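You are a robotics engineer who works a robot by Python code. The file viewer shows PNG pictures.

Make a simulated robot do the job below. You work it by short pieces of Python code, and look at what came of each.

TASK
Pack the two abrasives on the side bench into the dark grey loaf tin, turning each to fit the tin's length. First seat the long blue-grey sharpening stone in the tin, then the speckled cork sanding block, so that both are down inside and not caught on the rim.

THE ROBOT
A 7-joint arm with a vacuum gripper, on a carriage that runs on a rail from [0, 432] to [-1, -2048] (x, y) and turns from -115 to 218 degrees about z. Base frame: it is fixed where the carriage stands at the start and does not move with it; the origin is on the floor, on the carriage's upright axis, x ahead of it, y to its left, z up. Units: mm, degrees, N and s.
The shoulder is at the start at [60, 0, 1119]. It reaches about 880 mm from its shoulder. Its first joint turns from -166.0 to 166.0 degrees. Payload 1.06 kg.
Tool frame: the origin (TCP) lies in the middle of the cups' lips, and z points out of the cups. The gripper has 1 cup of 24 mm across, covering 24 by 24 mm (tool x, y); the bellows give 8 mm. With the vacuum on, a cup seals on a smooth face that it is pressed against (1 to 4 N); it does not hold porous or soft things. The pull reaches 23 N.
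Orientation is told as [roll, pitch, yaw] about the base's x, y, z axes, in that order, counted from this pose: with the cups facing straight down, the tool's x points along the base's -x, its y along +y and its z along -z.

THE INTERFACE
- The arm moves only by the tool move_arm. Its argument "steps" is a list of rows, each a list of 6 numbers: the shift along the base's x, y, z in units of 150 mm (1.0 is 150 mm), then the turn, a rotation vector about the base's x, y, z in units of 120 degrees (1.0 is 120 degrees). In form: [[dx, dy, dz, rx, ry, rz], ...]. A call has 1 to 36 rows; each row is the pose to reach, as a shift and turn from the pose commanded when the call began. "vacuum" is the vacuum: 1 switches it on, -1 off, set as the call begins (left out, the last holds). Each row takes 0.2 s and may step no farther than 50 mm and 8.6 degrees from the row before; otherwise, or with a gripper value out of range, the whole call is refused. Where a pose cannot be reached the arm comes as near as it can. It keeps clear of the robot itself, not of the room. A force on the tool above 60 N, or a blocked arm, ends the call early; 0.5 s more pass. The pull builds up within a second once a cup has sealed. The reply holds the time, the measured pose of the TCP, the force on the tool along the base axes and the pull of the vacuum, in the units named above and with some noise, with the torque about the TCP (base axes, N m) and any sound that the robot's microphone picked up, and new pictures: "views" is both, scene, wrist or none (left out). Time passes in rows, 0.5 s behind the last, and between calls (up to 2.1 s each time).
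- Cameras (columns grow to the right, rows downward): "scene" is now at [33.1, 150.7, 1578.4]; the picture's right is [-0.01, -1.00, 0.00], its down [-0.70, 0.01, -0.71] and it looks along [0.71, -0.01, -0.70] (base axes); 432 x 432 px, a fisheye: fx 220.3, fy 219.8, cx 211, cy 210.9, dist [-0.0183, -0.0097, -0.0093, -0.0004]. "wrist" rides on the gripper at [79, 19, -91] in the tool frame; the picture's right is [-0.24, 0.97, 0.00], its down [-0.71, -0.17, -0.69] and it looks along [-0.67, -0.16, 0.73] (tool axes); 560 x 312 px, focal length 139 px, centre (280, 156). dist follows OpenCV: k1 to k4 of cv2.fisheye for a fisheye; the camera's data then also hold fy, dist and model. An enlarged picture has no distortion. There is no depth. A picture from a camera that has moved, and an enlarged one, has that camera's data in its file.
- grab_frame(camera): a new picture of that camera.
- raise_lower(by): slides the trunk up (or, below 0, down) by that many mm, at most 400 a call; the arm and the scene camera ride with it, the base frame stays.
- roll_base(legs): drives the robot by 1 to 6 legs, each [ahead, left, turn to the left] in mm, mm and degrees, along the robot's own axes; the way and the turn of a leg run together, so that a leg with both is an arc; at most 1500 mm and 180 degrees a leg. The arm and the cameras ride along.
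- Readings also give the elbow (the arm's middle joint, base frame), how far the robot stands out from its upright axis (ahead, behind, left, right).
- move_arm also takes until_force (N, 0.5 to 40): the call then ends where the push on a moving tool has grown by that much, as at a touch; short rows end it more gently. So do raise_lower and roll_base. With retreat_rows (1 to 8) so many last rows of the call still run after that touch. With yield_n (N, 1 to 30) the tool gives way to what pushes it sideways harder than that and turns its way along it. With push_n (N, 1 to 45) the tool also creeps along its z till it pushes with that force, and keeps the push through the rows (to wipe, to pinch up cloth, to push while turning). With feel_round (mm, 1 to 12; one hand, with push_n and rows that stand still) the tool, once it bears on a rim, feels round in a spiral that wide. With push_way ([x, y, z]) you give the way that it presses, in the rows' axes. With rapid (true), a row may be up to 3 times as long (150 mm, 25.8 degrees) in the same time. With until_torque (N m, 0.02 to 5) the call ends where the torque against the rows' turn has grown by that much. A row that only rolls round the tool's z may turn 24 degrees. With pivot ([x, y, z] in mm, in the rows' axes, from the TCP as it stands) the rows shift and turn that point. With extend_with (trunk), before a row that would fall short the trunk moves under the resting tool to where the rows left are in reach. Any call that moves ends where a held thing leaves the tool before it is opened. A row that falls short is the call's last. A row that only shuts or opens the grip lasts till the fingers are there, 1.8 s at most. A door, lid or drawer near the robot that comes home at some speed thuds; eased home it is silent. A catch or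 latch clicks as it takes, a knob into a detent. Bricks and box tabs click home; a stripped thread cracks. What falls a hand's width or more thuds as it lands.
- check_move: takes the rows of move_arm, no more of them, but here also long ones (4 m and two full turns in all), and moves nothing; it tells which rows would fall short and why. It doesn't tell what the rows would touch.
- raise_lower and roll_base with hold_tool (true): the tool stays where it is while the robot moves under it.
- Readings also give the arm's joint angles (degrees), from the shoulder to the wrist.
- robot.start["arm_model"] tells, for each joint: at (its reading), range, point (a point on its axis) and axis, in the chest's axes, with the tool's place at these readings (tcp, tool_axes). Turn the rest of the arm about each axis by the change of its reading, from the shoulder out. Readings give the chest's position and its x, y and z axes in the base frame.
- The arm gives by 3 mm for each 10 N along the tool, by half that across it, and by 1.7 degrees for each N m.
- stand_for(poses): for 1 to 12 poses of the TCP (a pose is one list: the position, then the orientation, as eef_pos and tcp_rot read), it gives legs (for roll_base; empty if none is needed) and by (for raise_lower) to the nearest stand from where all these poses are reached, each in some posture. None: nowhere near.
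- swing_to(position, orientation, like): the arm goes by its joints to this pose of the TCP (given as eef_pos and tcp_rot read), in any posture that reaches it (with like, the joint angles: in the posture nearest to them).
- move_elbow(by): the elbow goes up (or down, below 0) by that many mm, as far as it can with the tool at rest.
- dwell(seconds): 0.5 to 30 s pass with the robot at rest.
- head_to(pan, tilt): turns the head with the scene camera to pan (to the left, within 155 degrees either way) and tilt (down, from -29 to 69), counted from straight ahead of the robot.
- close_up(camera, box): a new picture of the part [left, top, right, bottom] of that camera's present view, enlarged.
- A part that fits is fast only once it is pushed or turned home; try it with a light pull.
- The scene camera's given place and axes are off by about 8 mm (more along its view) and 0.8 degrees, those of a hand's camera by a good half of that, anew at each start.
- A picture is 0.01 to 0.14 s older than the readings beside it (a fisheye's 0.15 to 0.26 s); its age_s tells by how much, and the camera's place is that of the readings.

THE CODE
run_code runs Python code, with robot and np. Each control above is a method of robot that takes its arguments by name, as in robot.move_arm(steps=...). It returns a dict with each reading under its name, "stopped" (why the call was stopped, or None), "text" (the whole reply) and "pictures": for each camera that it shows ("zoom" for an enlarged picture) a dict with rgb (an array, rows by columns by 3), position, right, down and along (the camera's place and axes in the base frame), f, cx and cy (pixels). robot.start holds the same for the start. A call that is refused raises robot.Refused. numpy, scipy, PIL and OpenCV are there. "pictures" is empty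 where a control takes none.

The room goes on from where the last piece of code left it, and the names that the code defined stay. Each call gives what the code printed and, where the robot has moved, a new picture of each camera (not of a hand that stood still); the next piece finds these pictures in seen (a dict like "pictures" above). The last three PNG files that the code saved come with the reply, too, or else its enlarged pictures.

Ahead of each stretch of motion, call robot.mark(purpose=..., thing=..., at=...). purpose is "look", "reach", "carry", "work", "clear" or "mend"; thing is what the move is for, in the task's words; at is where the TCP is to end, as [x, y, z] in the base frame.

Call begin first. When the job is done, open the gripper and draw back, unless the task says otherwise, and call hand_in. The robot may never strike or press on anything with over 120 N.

Request:
begin()

```text
The code runs in /workdir/runs/start0.
t: 0.0
eef_pos: [333.9, -284.5, 1139.6]
tcp_rot: [0.0, 0.0, 0.0]
force: [-0.4, -0.3, 0.0]
torque: [0.0, 0.0, -0.02]
pull: 0.0
joint angles: [-2.0, 7.0, -51.3, 109.8, 6.0, 65.9, -51.5]
elbow: [122.5, -28.9, 1444.6]
trunk travel left (down, up): [-526.0, 64.0]
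robot x, y, heading: [1.5, 2.1, -0.1]
stands out: [388.0, 223.0, 642.0, 2259.0]
chest position: [-0.1, 0.4, 1118.8]
chest axes: [[1.0, 0.0, 0.0], [0.0, 1.0, 0.0], [0.0, 0.0, 1.0]]
head pan, tilt: [-0.7, 44.6]
at 0 s; pictures: scene, wrist
```

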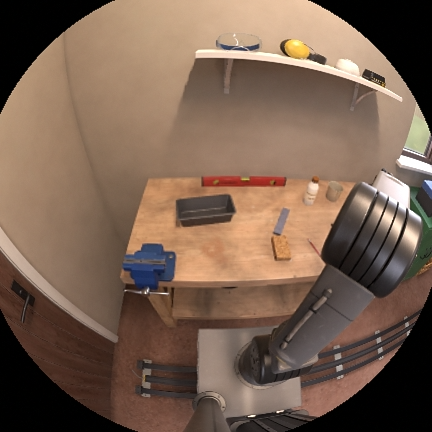

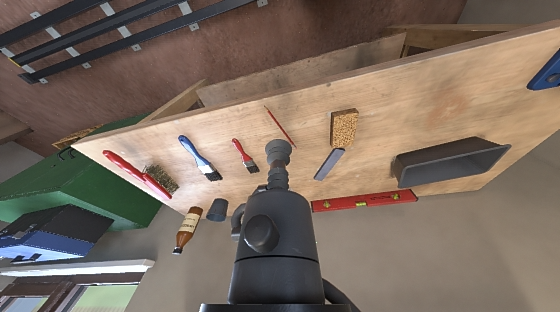

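```python
from PIL import Image
import cv2
print(robot.start.keys())
print(robot.start['arm_model'])
for k,v in robot.start['pictures'].items():
    print(k,{a:b for a,b in v.items() if a!='rgb'})
z1=robot.close_up(camera='scene',box=[165,170,255,260])['pictures']['zoom']
z2=robot.close_up(camera='scene',box=[245,195,320,270])['pictures']['zoom']
z3=robot.close_up(camera='wrist',box=[290,95,390,195])['pictures']['zoom']
for z in (z1,z2,z3): print({a:b for a,b in z.items() if a!='rgb'}, z['rgb'].shape)
```

```text
dict_keys(['stopped', 'text', 't', 'eef_pos', 'tcp_rot', 'force', 'torque', 'pull', 'joint angles', 'elbow', 'trunk travel left (down, up)', 'robot x, y, heading', 'stands out', 'chest position', 'chest axes', 'head pan, tilt', 'pictures', 'arm_model'])
{'at': [-2.04, 7.01, -51.27, 109.82, 5.99, 65.9, -51.47], 'range': [[-164.0, 164.0], [-84.0, 118.0], [-147.0, 147.0], [2.0, 147.0], [-164.0, 164.0], [-115.0, 115.0], [-172.0, 172.0]], 'point': [[60.0, 0.0, -163.7], [60.0, 0.0, 0.0], [72.1, 0.4, 98.7], [124.4, -26.6, 326.1], [200.0, -115.4, 314.2], [334.4, -284.2, 217.7], [334.4, -284.2, 147.7]], 'axis': [[0.0, 0.0, -1.0], [-0.0356, 0.9994, 0.0], [0.122, 0.0043, 0.9925], [0.7515, 0.6528, -0.0952], [0.5686, -0.7141, -0.4084], [0.7823, 0.6228, 0.0001], [0.0, 0.0001, -1.0]], 'slides': [False, False, False, False, False, False, False], 'tcp': [334.4, -284.2, 19.7], 'tool_axes': [[-1.0, 0.0001, 0.0], [0.0001, 1.0, 0.0001], [0.0, 0.0001, -1.0]]}
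scene {'position': array([  33.1,  150.7, 1578.4]), 'right': array([-0.0121, -0.9999,  0.    ]), 'down': array([-0.7024,  0.0085, -0.7117]), 'along': array([ 0.7117, -0.0086, -0.7024]), 'f': 220.3, 'cx': 211.0, 'cy': 210.9, 'fy': 219.8, 'dist': array([-0.0183, -0.0097, -0.0093, -0.0004]), 'model': 'fisheye', 'age_s': 0.24}
wrist {'position': array([ 254.9, -265.3, 1229.4]), 'right': array([ 0.236 ,  0.9717, -0.0013]), 'down': array([ 0.7076, -0.171 ,  0.6857]), 'along': array([ 0.6661, -0.1627, -0.7279]), 'f': 139.0, 'cx': 280.0, 'cy': 156.0, 'age_s': 0.042}
{'position': array([  33.1,  150.7, 1578.4]), 'right': array([-0.0121, -0.9999,  0.    ]), 'down': array([-0.7024,  0.0085, -0.7117]), 'along': array([ 0.7117, -0.0086, -0.7024]), 'f': 1021.9, 'cx': 220.8, 'cy': 195.6, 'age_s': 0.24} (432, 432, 3)
{'position': array([  33.1,  150.7, 1578.4]), 'right': array([-0.0121, -0.9999,  0.    ]), 'down': array([-0.7024,  0.0085, -0.7117]), 'along': array([ 0.7117, -0.0086, -0.7024]), 'f': 1070.3, 'cx': -167.0, 'cy': 95.5, 'age_s': 0.24} (432, 432, 3)
{'position': array([ 254.9, -265.3, 1229.4]), 'right': array([ 0.236 ,  0.9717, -0.0013]), 'down': array([ 0.7076, -0.171 ,  0.6857]), 'along': array([ 0.6661, -0.1627, -0.7279]), 'f': 433.5, 'cx': 92.8, 'cy': 190.3, 'age_s': 0.042} (312, 560, 3)
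at 0 s; pictures: 002_zoom.png, 003_zoom.png, 004_zoom.png
```

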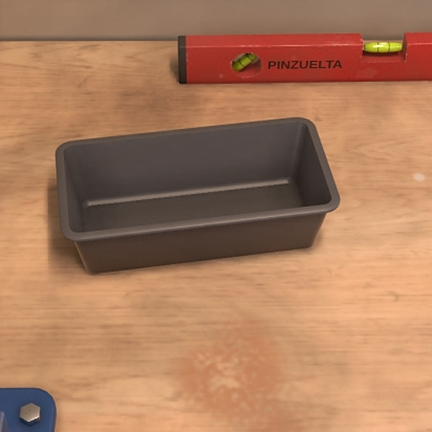

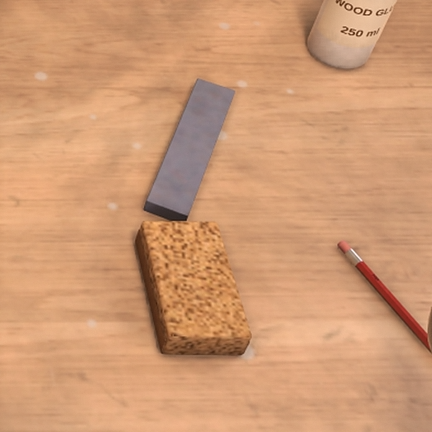

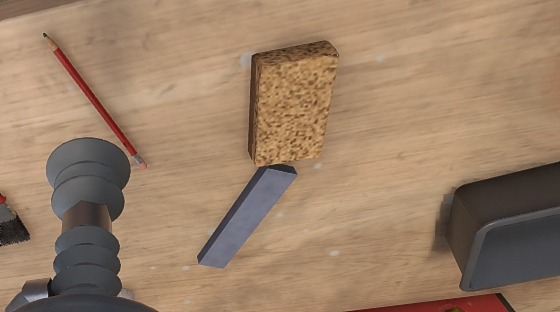

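```python
def ray(p,u,v):
    d=p['along']+p['right']*(u-p['cx'])/p['f']+p['down']*(v-p['cy'])/p.get('fy',p['f'])
    return p['position'],d/np.linalg.norm(d)
def tri(*rs):
    A=np.zeros((3,3));b=np.zeros(3)
    for o,d in rs:
        M=np.eye(3)-np.outer(d,d);A+=M;b+=M@o
    x=np.linalg.solve(A,b)
    return x,[np.linalg.norm(np.cross(x-o,d)) for o,d in rs]
def onz(p,u,v,z):
    o,d=ray(p,u,v);return o+d*(z-o[2])/d[2]
def proj(p,x):
    r=np.array(x)-p['position'];w=r@p['along']
    return np.array([p['cx']+p['f']*(r@p['right'])/w,p['cy']+p.get('fy',p['f'])*(r@p['down'])/w])
def save(p,name,s=2):
    Image.fromarray(p['rgb']).resize((p['rgb'].shape[1]*s,p['rgb'].shape[0]*s),Image.BICUBIC).save(name)
s_obj=robot.close_up(camera='scene',box=[252,204,312,264])['pictures']['zoom']
w_obj=robot.close_up(camera='wrist',box=[295,103,375,185])['pictures']['zoom']
w_tin=robot.close_up(camera='wrist',box=[385,125,520,200])['pictures']['zoom']
save(s_obj,'a.png');save(w_obj,'b.png');save(w_tin,'c.png')
```

```text
at 0 s; pictures: a.png, b.png, c.png
```

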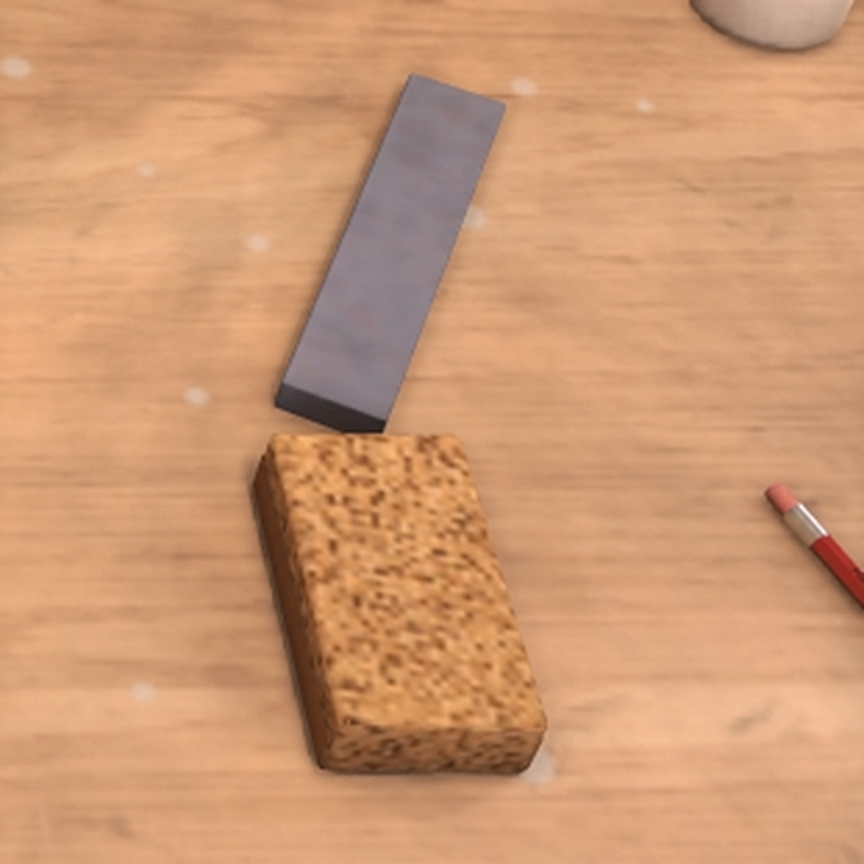

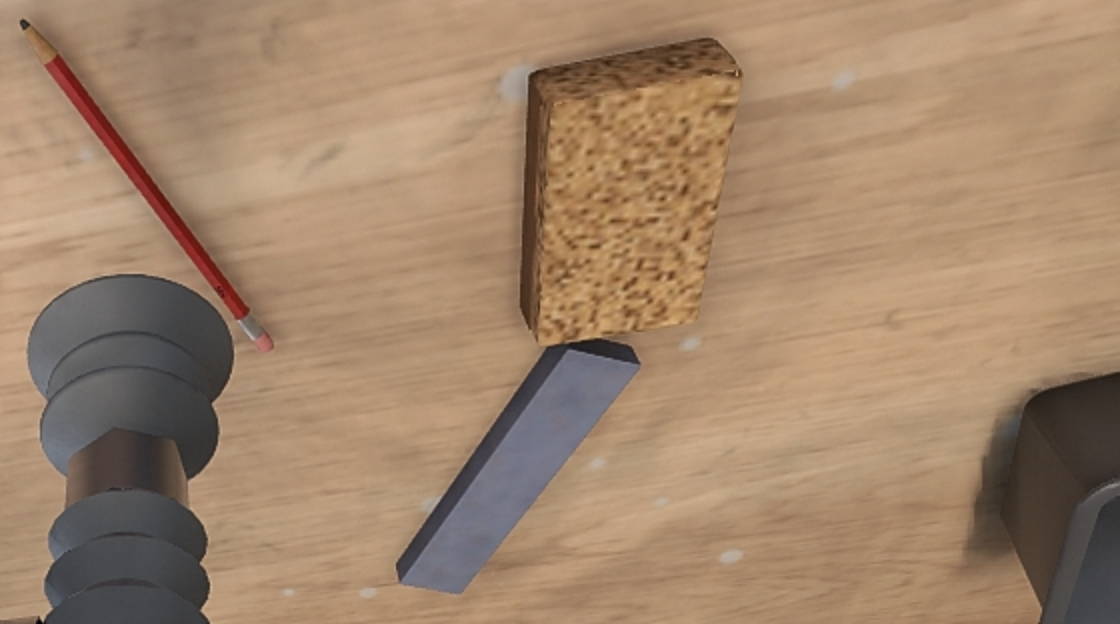

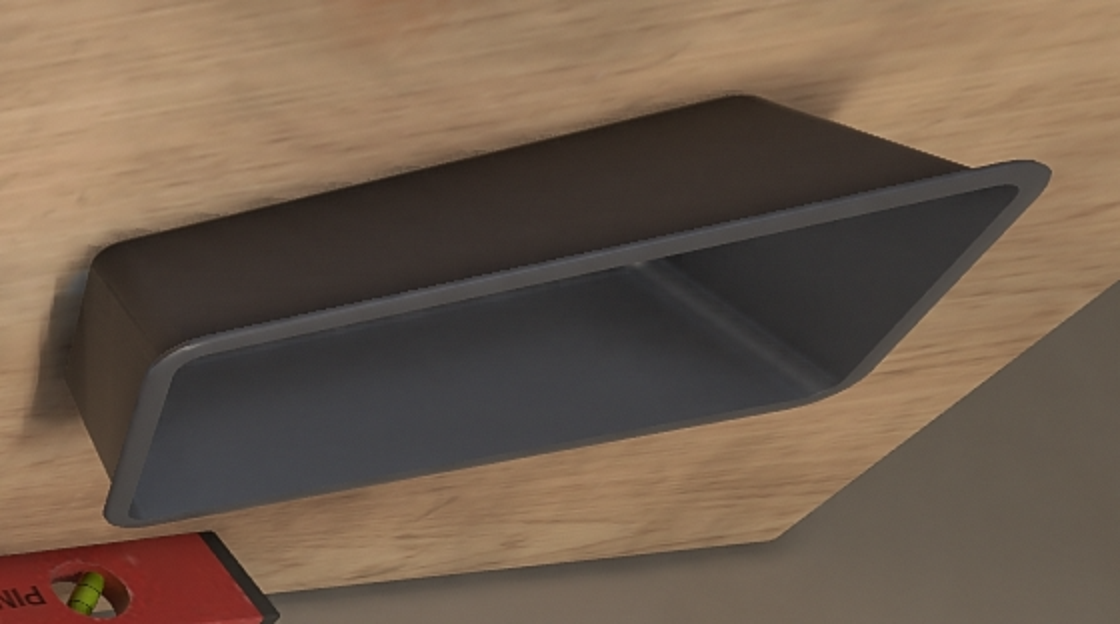

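```python
np.set_printoptions(precision=1,suppress=True)
def R2(p,u,v,s=2): return ray(p,(u+.5)/s-.5,(v+.5)/s-.5)
pairs={'st far L':((411,73),(462,594)),'st far R':((506,104),(400,582)),'st near R':((386,422),(567,348)),'st near L':((281,384),(641,365)),'st near L bot':((275,405),(632,345)),
'ck far L':((272,434),(698,320)),'ck far R':((460,435),(540,345)),'ck near R':((546,728),(549,103)),'ck near L':((338,727),(741,74)),'ck near L bot':((322,770),(714,38)),
'spot1':((196,396),(690,344)),'spot2':((257,243),(598,463)),'spot3':((523,87),(367,593)),'spot4':((15,67),(732,556)),'spot5':((143,691),(844,80)),'spot6':((645,105),(289,593)),'eraser':((776,492),(264,344))}
P={}
for k,(a,b) in pairs.items():
    x,e=tri(R2(s_obj,*a),R2(w_obj,*b));P[k]=x;print(k,x,np.round(e,1))
s_tin=robot.close_up(camera='scene',box=[170,176,242,248])['pictures']['zoom']
save(s_tin,'a.png')
```

```text
st far L [ 767.1 -206.   872. ] [0.8 0.8]
st far R [ 752.8 -238.7  868.8] [1.1 1.1]
st near R [ 597.  -154.3  871.6] [2.6 2.6]
st near L [ 612.9 -122.3  873.4] [2.2 2.2]
st near L bot [ 612.1 -122.4  861.8] [3.1 3.1]
ck far L [ 577.  -108.   890.2] [3.1 3.1]
ck far R [ 578.6 -170.2  886.9] [3. 3.]
ck near R [ 467.7 -167.4  884.9] [4.7 4.7]
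ck near L [ 468.3 -104.8  888.4] [3.3 3.3]
ck near L bot [ 466.8 -105.   865.3] [4.3 4.3]
spot1 [617.4 -96.7 861.3] [2.6 2.6]
spot2 [ 689.8 -133.2  860.2] [2. 2.]
spot3 [ 778.8 -257.   853.4] [0.3 0.3]
spot4 [780.1 -58.9 863.5] [1.6 1.6]
spot5 [495.5 -56.1 864.8] [4.4 4.4]
spot6 [ 769.4 -301.6  852.4] [0.3 0.3]
eraser [ 581.  -285.9  851.5] [3.2 3.2]
at 0 s; pictures: a.png
```

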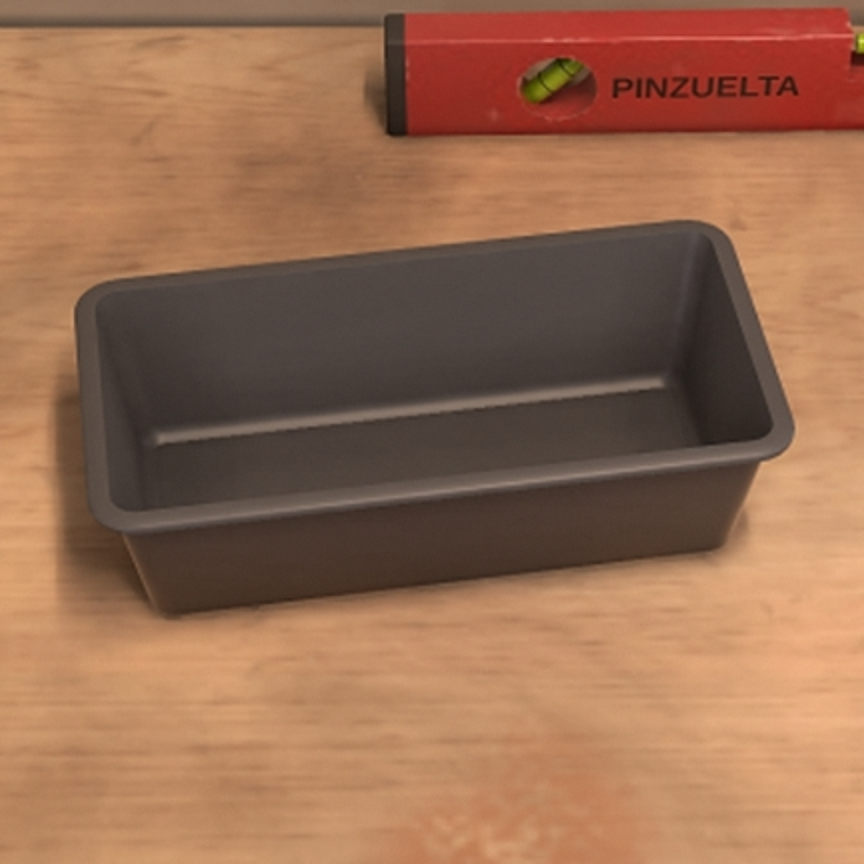

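```python
tp={'fl':((72,286),(845,395)),'fr':((722,216),(98,532)),'nr':((803,452),(158,345)),'nl':((92,535),(1078,148)),'bot nl':((160,615),(748,92)),'bot nr':((725,547),(98,248))}
for k,(a,b) in tp.items():
    x,e=tri(R2(s_tin,*a),R2(w_tin,*b));P['tin '+k]=x;print(k,x,np.round(e,1))
def ortho(p,z,x0,x1,y0,y1,res=1.0):
    xs=np.arange(x1,x0,-res);ys=np.arange(y1,y0,-res)
    X,Y=np.meshgrid(xs,ys,indexing='ij')
    r=np.stack([X,Y,np.full_like(X,z)],-1)-p['position'];w=r@p['along']
    u=p['cx']+p['f']*(r@p['right'])/w;v=p['cy']+p['f']*(r@p['down'])/w
    u[w<=0]=-1
    return cv2.remap(p['rgb'],u.astype('f4'),v.astype('f4'),cv2.INTER_CUBIC)
w_cup=robot.close_up(camera='wrist',box=[233,130,327,182])['pictures']['zoom']
save(w_cup,'a.png')
print({a:b for a,b in w_cup.items() if a!='rgb'})
print(proj(w_cup,robot.start['eef_pos'])*2)
im=cv2.resize(w_cup['rgb'],None,fx=2,fy=2,interpolation=cv2.INTER_CUBIC)
for a in np.linspace(0,2*np.pi,60):
    q=(proj(w_cup,np.array(robot.start['eef_pos'])+[12*np.cos(a),12*np.sin(a),0])+.5)*2-.5
    cv2.circle(im,(int(q[0]),int(q[1])),1,(255,0,0),-1)
Image.fromarray(im).save('a.png')
```

```text
fl [747.8 298.3 941.1] [1.9 1.9]
fr [793.3  53.8 935.2] [1.1 1.1]
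nr [662.3  35.7 935.8] [2.8 2.8]
nl [619.7 278.2 942.1] [3.1 3.1]
bot nl [643.6 263.6 873.7] [3.1 3.1]
bot nr [679.5  57.2 868.8] [2.5 2.5]
{'position': array([ 254.9, -265.3, 1229.4]), 'right': array([ 0.2,  1. , -0. ]), 'down': array([ 0.7, -0.2,  0.7]), 'along': array([ 0.7, -0.2, -0.7]), 'f': 827.8, 'cx': 280.0, 'cy': 156.0, 'age_s': 0.042}
[561.4 279.3]
at 0 s; pictures: a.png
```

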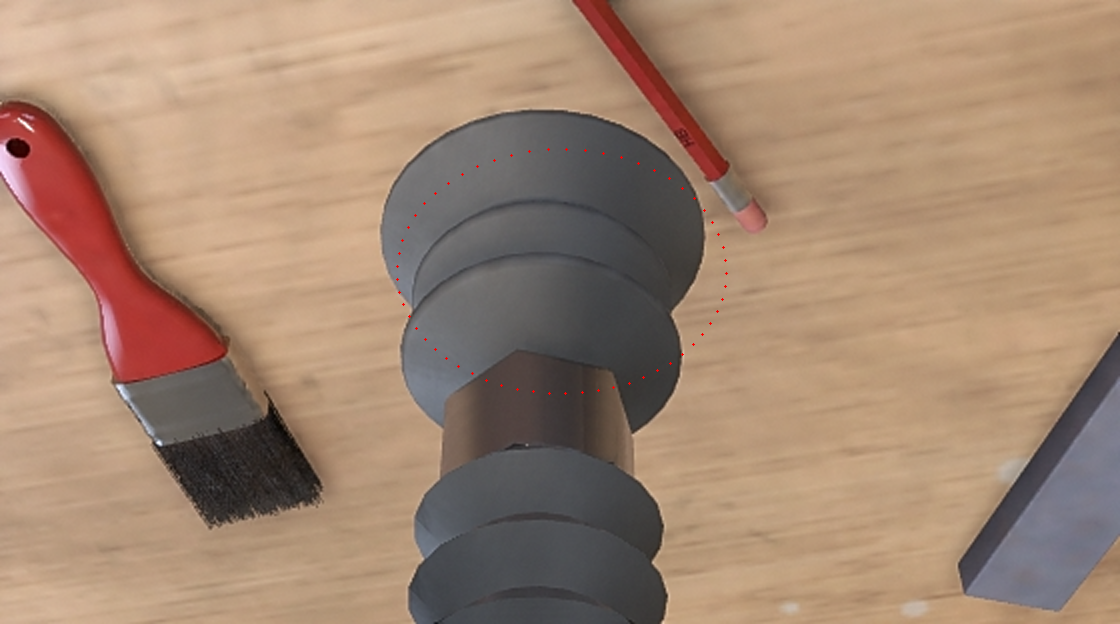

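```python
from scipy.spatial.transform import Rotation as Rot
from scipy.optimize import least_squares
cur=np.array(robot.start['eef_pos'])
def row(p,yaw,c=None,cy=0):
    c=cur if c is None else c
    return [*((np.array(p)-c)/150),0,0,(yaw-cy)/120]
r=robot.check_move(steps=[row([660,-180,970],20),row([682,-180,868],20),row([682,-180,990],20),row([706,166,990],-31),row([706,166,875],-31),row([706,166,990],-31),row([523,-138,960],30),row([523,-138,885],30)])
print(r['text'])
print(robot.stand_for(poses=[[682,-180,868,0,0,20],[682,-180,990,0,0,20],[706,166,1000,0,0,-31],[706,166,875,0,0,-31],[735,172,875,0,0,-31],[523,-138,885,0,0,30]])['text'])
```

```text
every row is in reach
legs: None
by: None
at 0 s; pictures: scene, wrist
```

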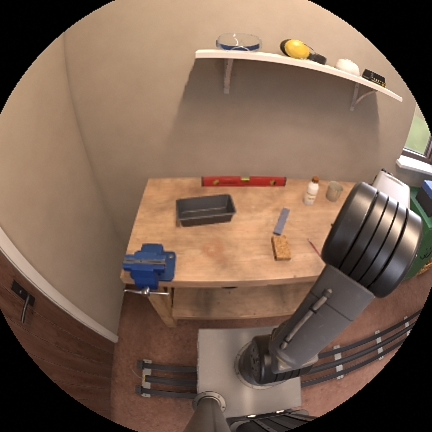

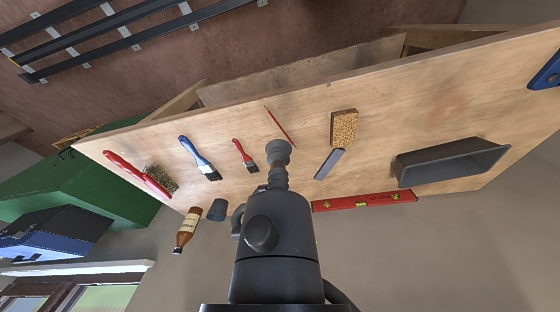

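```python
for x in (710,715,720,725,730,735):
    for z in (1000,880):
        print(x,z,robot.check_move(steps=[row([682,-180,990],20),row([x,170,1000],-31),row([x,170,z],-31)])['text'][:300])
for x in (690,700,706,715,725):
    print(x,robot.stand_for(poses=[[682,-180,868,0,0,20],[x,166,990,0,0,-31],[x,166,875,0,0,-31]])['text'], robot.stand_for(poses=[[x,166,990,0,0,-31],[x,166,875,0,0,-31]])['text'])
```

```text
710 1000 every row is in reach
710 880 every row is in reach
715 1000 every row is in reach
715 880 every row is in reach
720 1000 would fall short: row 2, 3 (row 2: the arm is stretched; short by 6.0 mm and 1.0 degrees; the last pose is in reach with the trunk moved by 50.0 mm; with extend_with the robot looks for a place from which the rows are in reach)
720 880 would fall short: row 2 (row 2: the arm is stretched; short by 6.0 mm and 1.0 degrees; another posture of the arm reaches the last pose; with extend_with the robot looks for a place from which the rows are in reach)
725 1000 would fall short: row 2, 3 (row 2: the arm is stretched; short by 20.0 mm and 3.0 degrees; no clear posture reaches the last pose from here; it does with the tool turned by [26.0, -15.0, 0.0] degrees about the base axes; with extend_with the robot looks for a place from which the rows are in reach)
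725 880 would fall short: row 2, 3 (row 2: the arm is stretched; short by 20.0 mm and 3.0 degrees; no clear posture reaches the last pose from here; it does with the tool turned by [26.0, -15.0, 0.0] degrees about the base axes; with extend_with the robot looks for a place from which the rows are in reach)
730 1000 would fall short: row 2, 3 (row 2: the arm is stretched; short by 32.0 mm and 5.0 degrees; no clear posture reaches the last pose from here; it does with the tool turned by [26.0, -15.0, 0.0] degrees about the base axes; with extend_with the robot looks for a place from which the rows are in reach)
730 880 would fall short: row 2, 3 (row 2: the arm is stretched; short by 32.0 mm and 5.0 degrees; no clear posture reaches the last pose from here; it does with the tool turned by [26.0, -15.0, 0.0] degrees about the base axes; with extend_with the robot looks for a place from which the rows are in reach)
735 1000 would fall short: row 2, 3 (row 2: the arm is stretched; short by 44.0 mm and 6.0 degrees; no clear posture reaches the last pose from here; it does with the tool turned by [26.0, -15.0, 0.0] degrees about the base axes; with extend_with the robot looks for a place from which the rows are in reach)
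735 880 would fall short: row 2, 3 (row 2: the arm is stretched; short by 44.0 mm and 6.0 degrees; no clear posture reaches the last pose from here; it does with the tool turned by [26.0, -15.0, 0.0] degrees about the base axes; with extend_with the robot looks for a place from which the rows are in reach)
690 legs: None
by: None legs: [[0.1, 149.4, 0.0]]
by: 0.0
700 legs: None
by: None legs: [[0.1, 149.4, 0.0]]
by: 0.0
706 legs: None
by: None legs: None
by: None
715 legs: None
by: None legs: None
by: None
725 legs: None
by: None legs: None
by: None
at 0 s; pictures: scene, wrist
```

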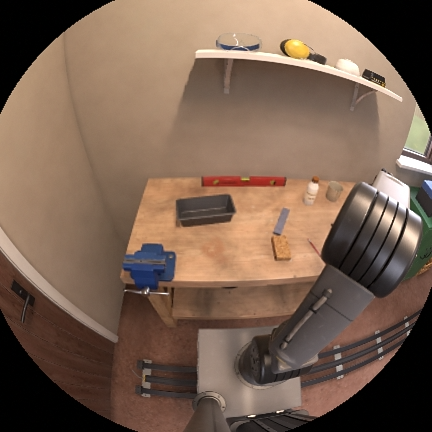

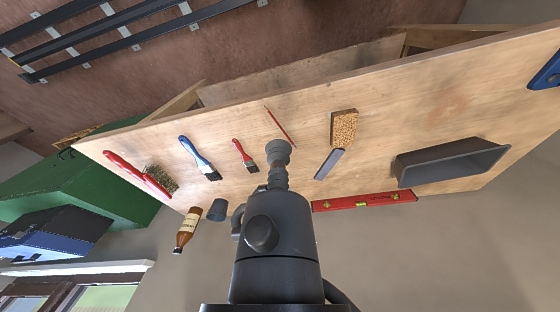

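```python
def corr(p,e):
    # e: 3 translations + 3 rotations in camera axes
    q=dict(p);M=np.stack([p['right'],p['down'],p['along']],1)
    q['position']=p['position']+M@e[:3]
    M2=M@Rot.from_rotvec(np.radians(e[3:])).as_matrix()
    q['right'],q['down'],q['along']=M2.T
    return q
h=lambda a,s=2:(np.array(a)+.5)/s-.5
obs=[]
for k,(a,b) in pairs.items(): obs+= [(k,'s',s_obj,h(a)),(k,'w',w_obj,h(b))]
for k,(a,b) in tp.items():
    if 'bot' not in k: obs+= [('tin '+k,'s',s_tin,h(a)),('tin '+k,'w',w_tin,h(b))]
def grp(k):
    if k.startswith('spot') or k=='st near L bot': return 0
    if 'bot' in k: return None
    if k.startswith('st'): return 1
    if k.startswith('ck'): return 2
    if k.startswith('tin'): return 3
def bundle(obs):
    names=sorted({o[0] for o in obs})
    def f(x):
        es,ew,zs=x[:6],x[6:12],x[12:16];pts=dict(zip(names,x[16:].reshape(-1,3)))
        r=[*(es/[5,5,8,.5,.5,.5]),*(ew/[3,3,4,.3,.3,.3])]
        for k,c,p,uv in obs:
            sg=1.0 if (k.startswith('spot') or k.startswith('st')) else 2.0
            r+=list((proj(corr(p,es if c=='s' else ew),pts[k])-uv)/sg)
        for k in names:
            if grp(k) is not None: r.append((pts[k][2]-zs[grp(k)])/.3)
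        pc=corr(w_cup,ew);q=np.array([(proj(pc,np.array(robot.start['eef_pos'])+[12*np.cos(a),12*np.sin(a),0])+.5)*2-.5 for a in np.linspace(0,6.283,60)])
        r+=[(q[:,0].min()-381)/8,(q[:,0].max()-705)/8,(q[:,1].min()-110)/12]
        return np.array(r)
    x0=np.r_[np.zeros(12),860,872,888,938,np.concatenate([P[k] for k in names])]
    s=least_squares(f,x0);x=s.x
    cov=np.linalg.inv(s.jac.T@s.jac)
    print('cost',s.cost,'es',np.round(x[:6],2).tolist(),'ew',np.round(x[6:12],2).tolist(),'z',x[12:16],np.sqrt(np.diag(cov))[12:19])
    return x[:6],x[6:12],x[12:16],dict(zip(names,x[16:].reshape(-1,3)))
es,ew,zs,Q=bundle(obs)
for k,v in Q.items(): print(k,v)
st=corr(s_tin,es)
for nm,a,z in [('floor far L',(155,440),zs[0]+3),('floor far R',(668,383),zs[0]+3),('near bot L',(175,613),zs[0]+1),('near bot R',(715,549),zs[0]+1),('in fl',(93,297),zs[3]),('in fr',(708,232),zs[3]),('in nr',(778,436),zs[3]),('in nl',(110,514),zs[3])]:
    print(nm,onz(st,*h(a),z))
```

```text
cost 6.462892360643066 es [3.18, 0.72, -8.37, -0.22, 0.36, -0.16] ew [1.72, 2.39, 0.31, -0.04, -0.16, -0.06] z [876.2 888.7 902.1 944.3] [5.7 5.6 5.4 5.1 5.1 2.5 5.4]
ck far L [ 565.1 -114.5  902.1]
ck far R [ 564.1 -175.   902.1]
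ck near L [ 458.1 -111.4  902. ]
ck near L bot [ 457.4 -111.5  878.2]
ck near R [ 455.7 -172.   902. ]
eraser [ 559.1 -284.4  877.3]
spot1 [ 602.6 -103.4  876.2]
spot2 [ 671.9 -138.9  876.2]
spot3 [ 750.8 -257.   876.1]
spot4 [762.9 -66.3 876.2]
spot5 [486.3 -63.6 876.2]
spot6 [ 740.6 -299.7  876.2]
st far L [ 745.4 -209.4  888.8]
st far R [ 728.5 -240.3  888.8]
st near L [ 597.4 -128.3  888.7]
st near L bot [ 597.8 -128.6  876.2]
st near R [ 580.8 -159.3  888.7]
tin fl [740.6 288.9 944.3]
tin fr [778.7  44.6 944.3]
tin nl [614.6 270.  944.3]
tin nr [651.1  26.9 944.3]
floor far L [724.3 262.6 879.2]
floor far R [754.1  63.9 879.2]
near bot L [638.4 248.9 877.2]
near bot R [667.9  51.8 877.2]
in fl [734.  280.6 944.3]
in fr [769.   51.3 944.3]
in nr [660.   34.9 944.3]
in nl [624.7 264.5 944.3]
at 0 s; pictures: none, as the robot has not moved
```

```python
last=robot.start
def path_rows(wps,yaw1=None,vmax=42,yaw_span=(0,1),n=None,smooth=0):
    p0=np.array(last['eef_pos']);y0=last['tcp_rot'][2]
    pts=np.array([p0]+[np.array(w,float) for w in wps])
    for _ in range(smooth):
        q=[pts[0]]
        for a,b in zip(pts[:-1],pts[1:]): q+= [.75*a+.25*b,.25*a+.75*b]
        q.append(pts[-1]);pts=np.array(q)
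    s=np.r_[0,np.cumsum(np.linalg.norm(np.diff(pts,axis=0),axis=1))]
    dy=0 if yaw1 is None else yaw1-y0
    if n is None: n=int(np.ceil(max(s[-1]*1.5/vmax,abs(dy)*1.5/8/(yaw_span[1]-yaw_span[0]),3)))
    t=np.arange(1,n+1)/n;u=3*t**2-2*t**3
    Pp=np.stack([np.interp(u*s[-1],s,pts[:,i]) for i in range(3)],1)
    Y=dy*np.clip((u-yaw_span[0])/(yaw_span[1]-yaw_span[0]),0,1)
    return [[*map(float,(p-p0)/150),0.,0.,float(y/120)] for p,y in zip(Pp,Y)]
def mv(rows,**k):
    global last
    last=robot.move_arm(steps=rows,**k);print(last['text']);return last
robot.mark(purpose='reach',thing='long blue-grey sharpening stone',at=[663,-184,889])
rows=path_rows([[650,-188,1020],[663,-184,930]],smooth=3)
print(len(rows),robot.check_move(steps=rows)['text'])
mv(rows)
w2=robot.close_up(camera='wrist',box=[160,30,400,250])['pictures']['zoom']
```

```text
16 every row is in reach
t: 3.7
eef_pos: [662.9, -184.3, 929.7]
tcp_rot: [0.0, 0.0, 0.0]
force: [0.4, -1.1, -0.3]
torque: [-0.03, 0.02, 0.03]
pull: 0.1
joint angles: [2.5, 63.3, -30.4, 57.5, 29.8, 65.9, -30.5]
elbow: [370.7, -34.2, 1238.9]
joints allow a turn about the tool's z of: [210.0, -160.0]
trunk travel left (down, up): [-526.0, 64.0]
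robot x, y, heading: [1.5, 2.1, -0.1]
stands out: [716.0, 223.0, 642.0, 2259.0]
chest position: [-0.2, 0.4, 1119.2]
chest axes: [[1.0, 0.0, 0.0001], [0.0, 1.0, 0.0], [-0.0001, 0.0, 1.0]]
head pan, tilt: [-0.7, 44.6]
at 4 s; pictures: scene, wrist, 038_zoom.png
```

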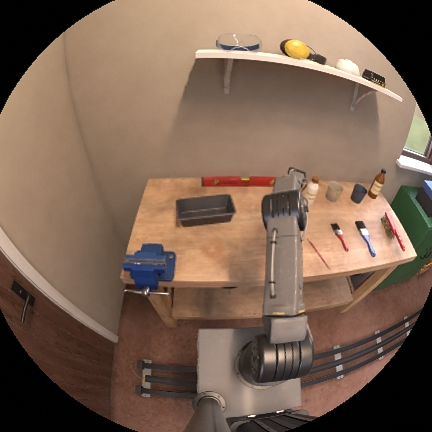

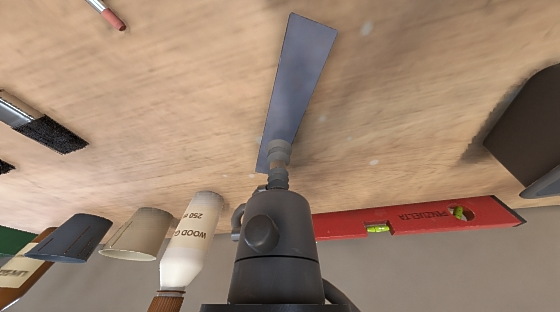

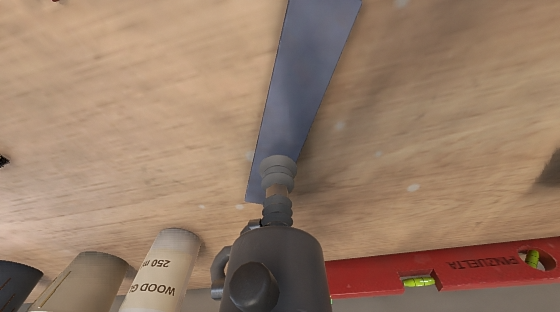

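```python
w2=robot.close_up(camera='wrist',box=[230,0,400,190])['pictures']['zoom']
im=cv2.resize(w2['rgb'],None,fx=3,fy=3,interpolation=cv2.INTER_CUBIC)
for k,v in Q.items():
    q=(proj(corr(w2,ew),v)+.5)*3-.5
    if 0<q[0]<1680 and 0<q[1]<936:
        print(k,q);cv2.circle(im,(int(q[0]),int(q[1])),2,(255,0,0),-1)
Image.fromarray(im[:,500:1300]).save('a.png')
```

```text
spot1 [1075.6  140.1]
spot2 [865.3 582.6]
spot3 [519.1 866.2]
spot4 [1122.5  798.1]
spot6 [389.2 866.4]
st far L [650.8 864.9]
st far R [535.9 845.2]
st near L [934.1 149.4]
st near L bot [910.2 151.2]
st near R [700.1  60.9]
at 4 s; pictures: a.png
```

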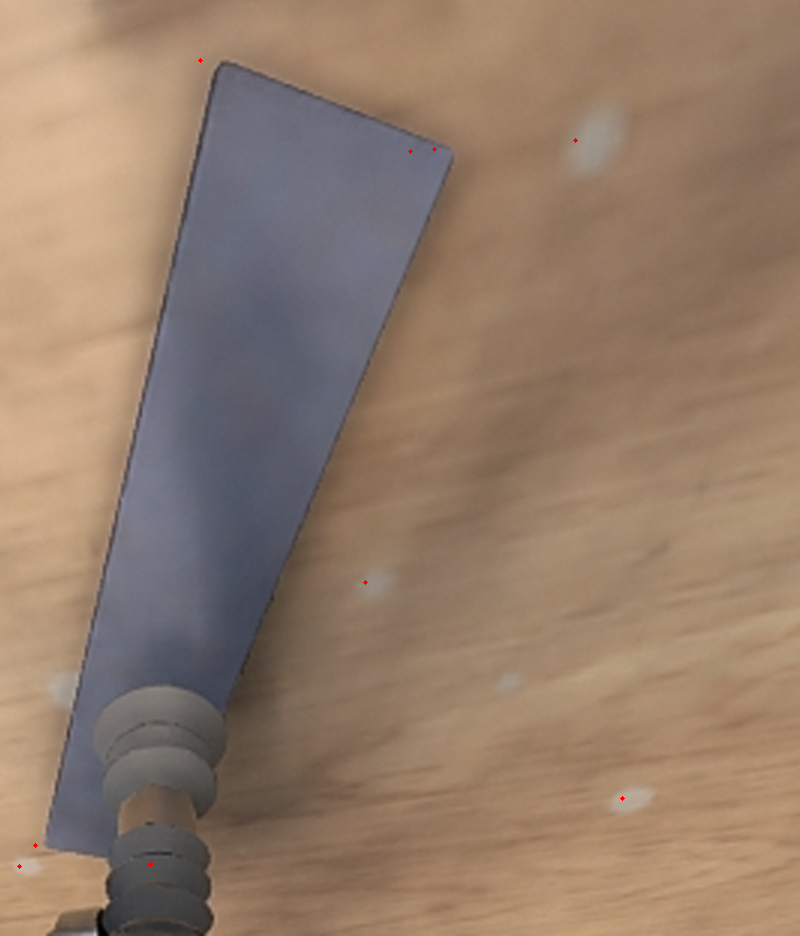

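```python
for k,a in {'spot1':(597,139),'spot2':(375,583),'spot3':(26,867),'spot4':(631,799),'st far R':(47,846),'st near L':(455,151),'st near R':(222,61)}.items():
    obs.append((k,'w',w2,h((a[0]+500,a[1]),3)))
es,ew,zs,Q=bundle(obs)
for k,v in Q.items(): print(k,v)
def cen(pre,ks): return np.mean([Q[pre+k] for k in ks],0)
sc=cen('st ',['far L','far R','near L','near R']);d=cen('st ',['far L','far R'])-cen('st ',['near L','near R']);sa=np.degrees(np.arctan2(d[1],d[0]));print(sc,sa,np.linalg.norm(d))
cc=cen('ck ',['far L','far R','near L','near R']);d=cen('ck ',['far L','far R'])-cen('ck ',['near L','near R']);ca=np.degrees(np.arctan2(d[1],d[0]));print(cc,ca,np.linalg.norm(d))
tc=cen('tin ',['fl','fr','nl','nr']);d=cen('tin ',['fr','nr'])-cen('tin ',['fl','nl']);ta=np.degrees(np.arctan2(d[1],d[0]));print(tc,ta,np.linalg.norm(d))
```

```text
cost 8.3157904671267 es [3.16, 0.98, -11.62, -0.21, 0.12, -0.28] ew [1.0, 2.27, 0.67, -0.09, 0.19, -0.17] z [875.8 888.3 901.3 945. ] [2.5 2.5 2.8 3.  2.4 1.2 2.8]
ck far L [ 565.9 -112.1  901.4]
ck far R [ 565.1 -172.8  901.3]
ck near L [ 458.5 -109.5  901.3]
ck near L bot [ 457.8 -109.5  877.4]
ck near R [ 456.3 -170.4  901.3]
eraser [ 560.5 -282.5  876.5]
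spot1 [ 603.1 -100.5  875.8]
spot2 [ 672.9 -136.1  875.8]
spot3 [ 752.4 -254.   875.8]
spot4 [764.1 -62.7 875.9]
spot5 [486.5 -61.3 875.8]
spot6 [ 742.3 -296.8  875.8]
st far L [ 747.  -206.3  888.3]
st far R [ 730.2 -237.3  888.3]
st near L [ 598.3 -125.7  888.3]
st near L bot [ 598.5 -126.   875.9]
st near R [ 581.6 -156.8  888.3]
tin fl [739.7 293.7 945. ]
tin fr [778.6  48.5 945. ]
tin nl [613.3 273.9 945.1]
tin nr [650.8  30.  945. ]
[ 664.3 -181.5  888.3] -28.462975399902845 169.08901935127693
[ 511.5 -141.2  901.3] -1.3313876416518649 108.14991327393281
[695.6 161.5 945. ] -81.11560874725232 247.50790077901448
at 4 s; pictures: none, as the robot has not moved
```

```python
def rows_to(pts):
    p0=np.array(last['eef_pos']);return [[*map(float,(np.array(p)-p0)/150),0.,0.,0.] for p in pts]
robot.mark(purpose='reach',thing='long blue-grey sharpening stone',at=[664.3,-181.5,886])
mv(rows_to([[664.3,-181.5,z] for z in (915,900,895,891,888,885,882,879,876)]),vacuum=1,until_force=3)
```

```text
t: 5.9
eef_pos: [664.7, -179.6, 894.3]
tcp_rot: [0.0, 0.0, 0.0]
force: [0.7, -0.1, -0.6]
torque: [0.02, 0.02, 0.02]
pull: 23.5
joint angles: [2.0, 66.8, -30.9, 57.2, 31.9, 63.4, -30.9]
elbow: [378.2, -30.6, 1222.2]
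joints allow a turn about the tool's z of: [210.0, -170.0]
trunk travel left (down, up): [-526.0, 64.0]
robot x, y, heading: [1.5, 2.1, -0.1]
stands out: [719.0, 223.0, 642.0, 2259.0]
chest position: [0.1, 0.4, 1119.0]
chest axes: [[1.0, 0.0, -0.0002], [0.0, 1.0, 0.0], [0.0002, 0.0, 1.0]]
head pan, tilt: [-0.7, 44.6]
stopped in row 4: the force on the tool changed by as much as was asked; the commanded pose now lies on the row's line, as far along as the tool got
at 6 s; pictures: scene, wrist
```

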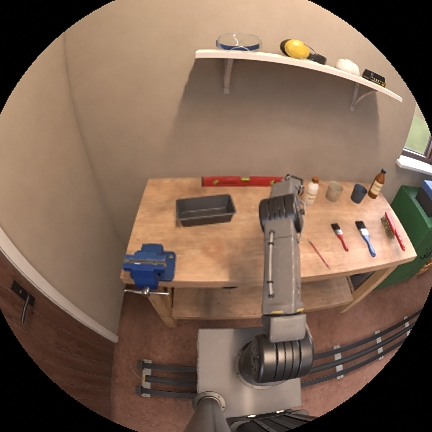

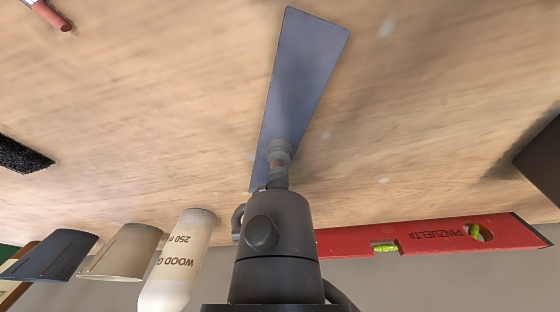

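```python
w3=robot.close_up(camera='wrist',box=[230,0,400,200])['pictures']['zoom']
im=cv2.resize(w3['rgb'],None,fx=3,fy=3,interpolation=cv2.INTER_CUBIC)
for k,v in Q.items():
    q=(proj(corr(w3,ew),v)+.5)*3-.5
    if 0<q[0]<1680 and 0<q[1]<936:
        print(k,q);cv2.circle(im,(int(q[0]),int(q[1])),2,(255,0,0),-1)
Image.fromarray(im[:,450:1350]).save('a.png')
wc=robot.close_up(camera='wrist',box=[233,130,327,182])['pictures']['zoom'];save(wc,'b.png')
```

```text
spot1 [1170.   128.8]
spot2 [887.8 632.8]
spot3 [509.8 908.4]
spot4 [1160.   844.5]
spot6 [370.9 908.7]
st far L [650.1 916.1]
st far R [525.5 898.3]
st near L [998.5 143.9]
st near L bot [960.7 144.2]
st near R [697.5  26.3]
at 6 s; pictures: a.png, b.png
```

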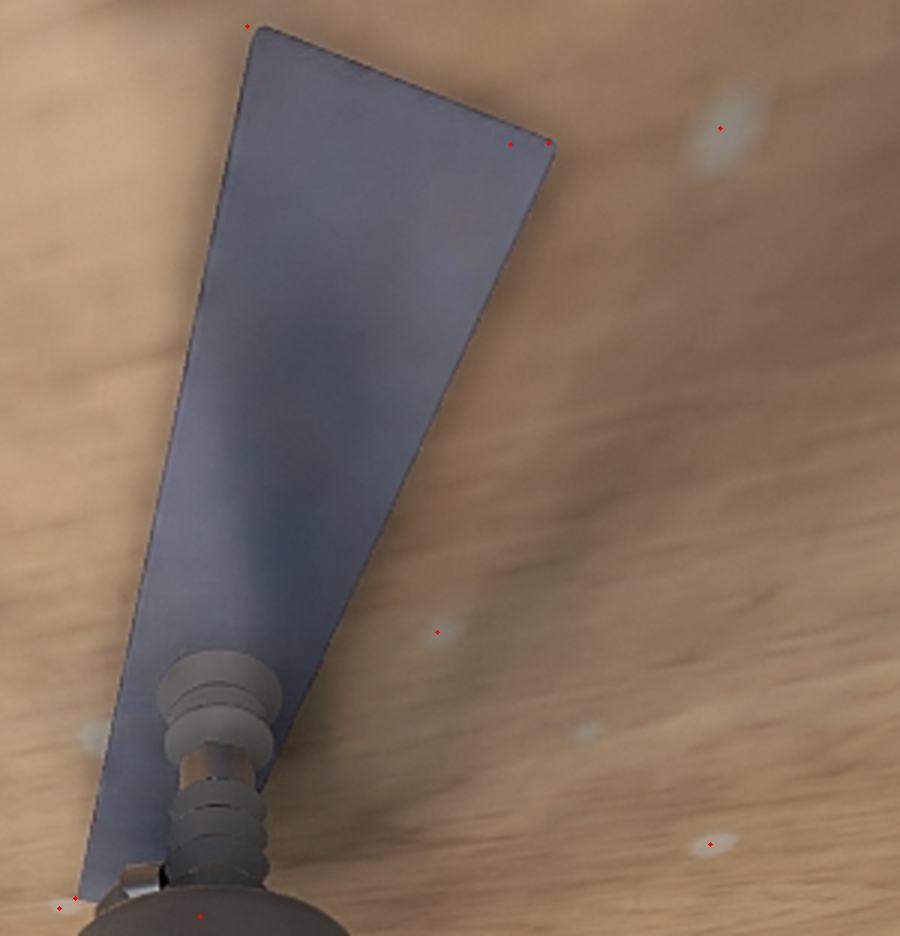

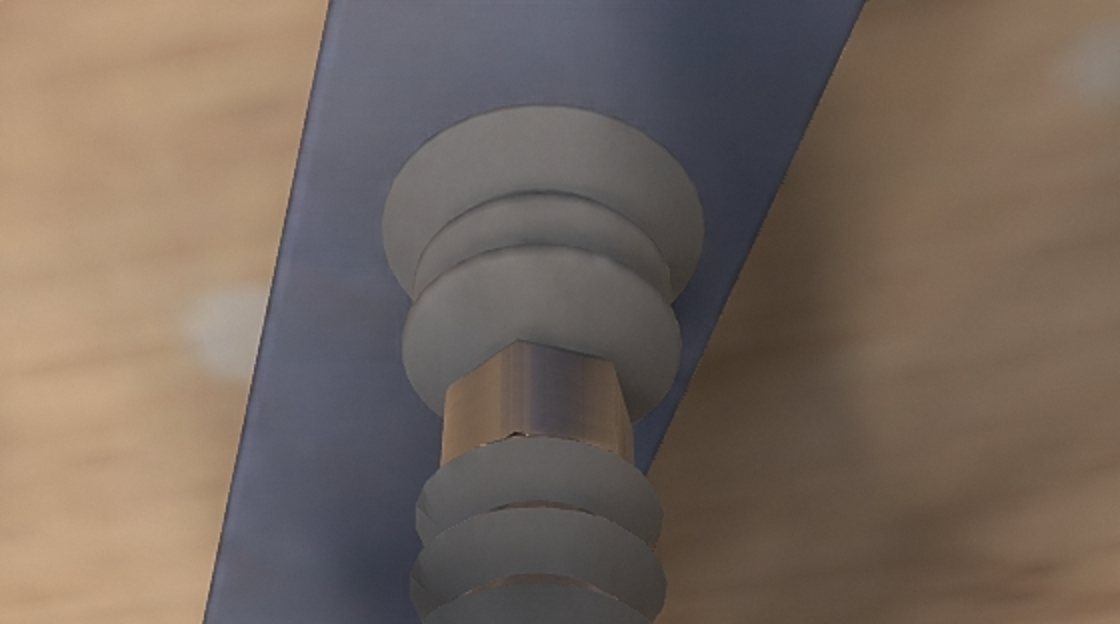

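```python
for k,a in {'spot1':(727,131),'spot2':(440,634),'spot3':(65,906),'spot4':(713,845),'st far R':(78,898),'st near L':(558,143),'st near R':(256,24)}.items():
    obs.append((k,'w',w3,h((a[0]+450,a[1]),3)))
zk={1:894}
def bundle(obs):
    names=sorted({o[0] for o in obs})
    views=sorted({tuple(np.round(o[2]['position']/10)) for o in obs if o[1]=='w'});nv=len(views)
    def f(x):
        es,ew,zs=x[:6],x[6:12],x[12:16];ev=dict(zip(views,x[16:16+6*nv].reshape(-1,6)));pts=dict(zip(names,x[16+6*nv:].reshape(-1,3)))
        r=[*(es/[5,5,8,.5,.5,.5]),*(ew/[3,3,4,.3,.3,.3])]
        for v in ev.values(): r+=list(v/[.7,.7,.7,.08,.08,.08])
        for k,c,p,uv in obs:
            sg=1.0 if (k.startswith('spot') or k.startswith('st')) else 2.0
            r+=list((proj(corr(p,es if c=='s' else ew+ev[tuple(np.round(p['position']/10))]),pts[k])-uv)/sg)
        for k in names:
            if grp(k) is not None: r.append((pts[k][2]-zs[grp(k)])/.3)
        for g,z in zk.items(): r.append((zs[g]-z)/1.0)
        pc=corr(w_cup,ew);q=np.array([(proj(pc,np.array(robot.start['eef_pos'])+[12*np.cos(a),12*np.sin(a),0])+.5)*2-.5 for a in np.linspace(0,6.283,60)])
        r+=[(q[:,0].min()-381)/8,(q[:,0].max()-705)/8,(q[:,1].min()-110)/12]
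        return np.array(r)
    x0=np.r_[np.zeros(12),880,893,906,948,np.zeros(6*nv),np.concatenate([Q.get(k,P[k]) for k in names])]
    s=least_squares(f,x0);x=s.x
    print('cost',s.cost,'es',np.round(x[:6],2).tolist(),'ew',np.round(x[6:12],2).tolist(),'z',x[12:16])
    return x[:6],x[6:12],x[12:16],dict(zip(names,x[16+6*nv:].reshape(-1,3)))
es,ew,zs,Q=bundle(obs)
def summary():
    global sc,sa,cc,ca,tc,ta
    sc=cen('st ',['far L','far R','near L','near R']);d=cen('st ',['far L','far R'])-cen('st ',['near L','near R']);sa=np.degrees(np.arctan2(d[1],d[0]));print(sc,sa,np.linalg.norm(d))
    cc=cen('ck ',['far L','far R','near L','near R']);d=cen('ck ',['far L','far R'])-cen('ck ',['near L','near R']);ca=np.degrees(np.arctan2(d[1],d[0]));print(cc,ca,np.linalg.norm(d))
    tc=cen('tin ',['fl','fr','nl','nr']);d=cen('tin ',['fr','nr'])-cen('tin ',['fl','nl']);ta=np.degrees(np.arctan2(d[1],d[0]));print(tc,ta,np.linalg.norm(d))
summary()
p=np.array(last['eef_pos']);yaw=ta-sa
off=Rot.from_euler('z',yaw,degrees=True).apply(np.r_[(sc-p)[:2],0]);tgt=tc-off;print(tgt,yaw)
rows=path_rows([[p[0],p[1],950],[p[0]+2,p[1]+30,1000],[tgt[0]-5,tgt[1]-50,1002],[tgt[0],tgt[1],990]],yaw1=yaw,yaw_span=(.12,.95),smooth=3,vmax=38)
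c=robot.check_move(steps=rows)['text'];print(len(rows),c)
if c.startswith('every'):
    robot.mark(purpose='carry',thing='long blue-grey sharpening stone',at=[float(tgt[0]),float(tgt[1]),896])
    mv(rows)
```

```text
cost 11.904667462253908 es [2.86, 0.6, -14.46, -0.15, 0.14, -0.28] ew [1.15, 3.07, -4.23, -0.13, 0.14, -0.16] z [880.4 893.2 905.9 949.8]
[ 661.4 -180.6  893.2] -28.49816062775493 168.6297333414708
[ 509.  -140.3  905.9] -1.3674753616087791 107.99781217548367
[692.6 161.6 949.8] -81.10050172805684 246.82438814414587
[695.4 159.6 949.8] -52.60234110030191
17 every row is in reach
t: 9.6
eef_pos: [695.1, 158.3, 990.7]
tcp_rot: [0.1, 0.1, -52.3]
force: [0.3, 0.2, -1.2]
torque: [0.03, -0.02, 0.0]
pull: 23.6
joint angles: [-27.7, 66.1, -38.6, 43.3, 35.7, 78.7, 54.1]
elbow: [349.0, 127.8, 1229.9]
joints allow a turn about the tool's z of: [120.0, -240.0]
trunk travel left (down, up): [-526.0, 64.0]
robot x, y, heading: [1.5, 2.1, -0.1]
stands out: [741.0, 223.0, 642.0, 2259.0]
chest position: [-0.6, 0.8, 1119.3]
chest axes: [[1.0, 0.0, -0.0002], [0.0, 1.0, 0.0], [0.0002, 0.0, 1.0]]
head pan, tilt: [-0.7, 44.6]
at 10 s; pictures: scene, wrist
```

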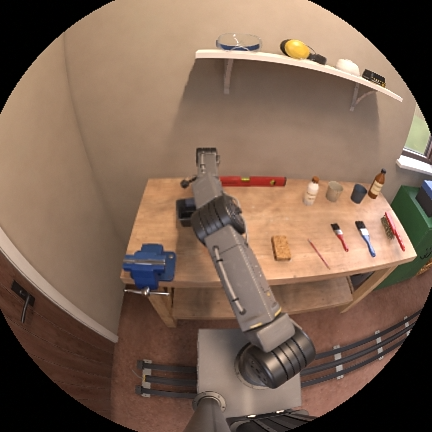

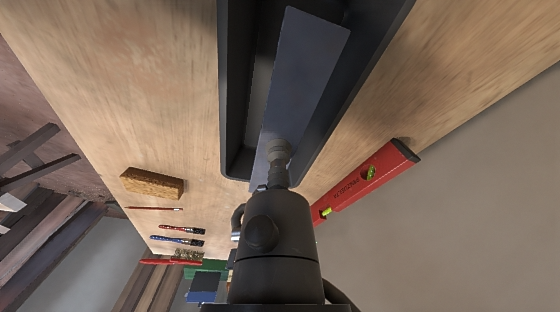

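```python
w4=robot.close_up(camera='wrist',box=[190,0,430,210])['pictures']['zoom']
def overlay(p,e,polys,name,s=3,g=0.6):
    im=cv2.resize((255*(p['rgb']/255.)**g).astype('u1'),None,fx=s,fy=s,interpolation=cv2.INTER_CUBIC);pc=corr(p,e)
    for poly,col in polys:
        for a,b in zip(poly,list(poly[1:])+[poly[0]]):
            for t in np.linspace(0,1,30):
                x=np.array(a)*(1-t)+np.array(b)*t
                if (x-pc['position'])@pc['along']>5:
                    q=(proj(pc,x)+.5)*s-.5
                    if abs(q).max()<5000: cv2.circle(im,(int(q[0]),int(q[1])),2,col,-1)
    Image.fromarray(im).save(name)
def rect(c,a,L,W,z):
    u=np.array([np.cos(np.radians(a)),np.sin(np.radians(a))]);v=np.array([-u[1],u[0]])
    return [np.r_[np.array(c[:2])+i*L/2*u+j*W/2*v,z] for i,j in((1,1),(1,-1),(-1,-1),(-1,1))]
rim=[Q['tin '+k] for k in('fl','fr','nr','nl')]
overlay(w4,ew,[(rim,(255,0,0)),(rect(tc,ta,200,87,882),(0,255,0)),(rect(tc,ta,169,35,990),(255,255,0))],'a.png')
```

```text
at 10 s; pictures: a.png
```

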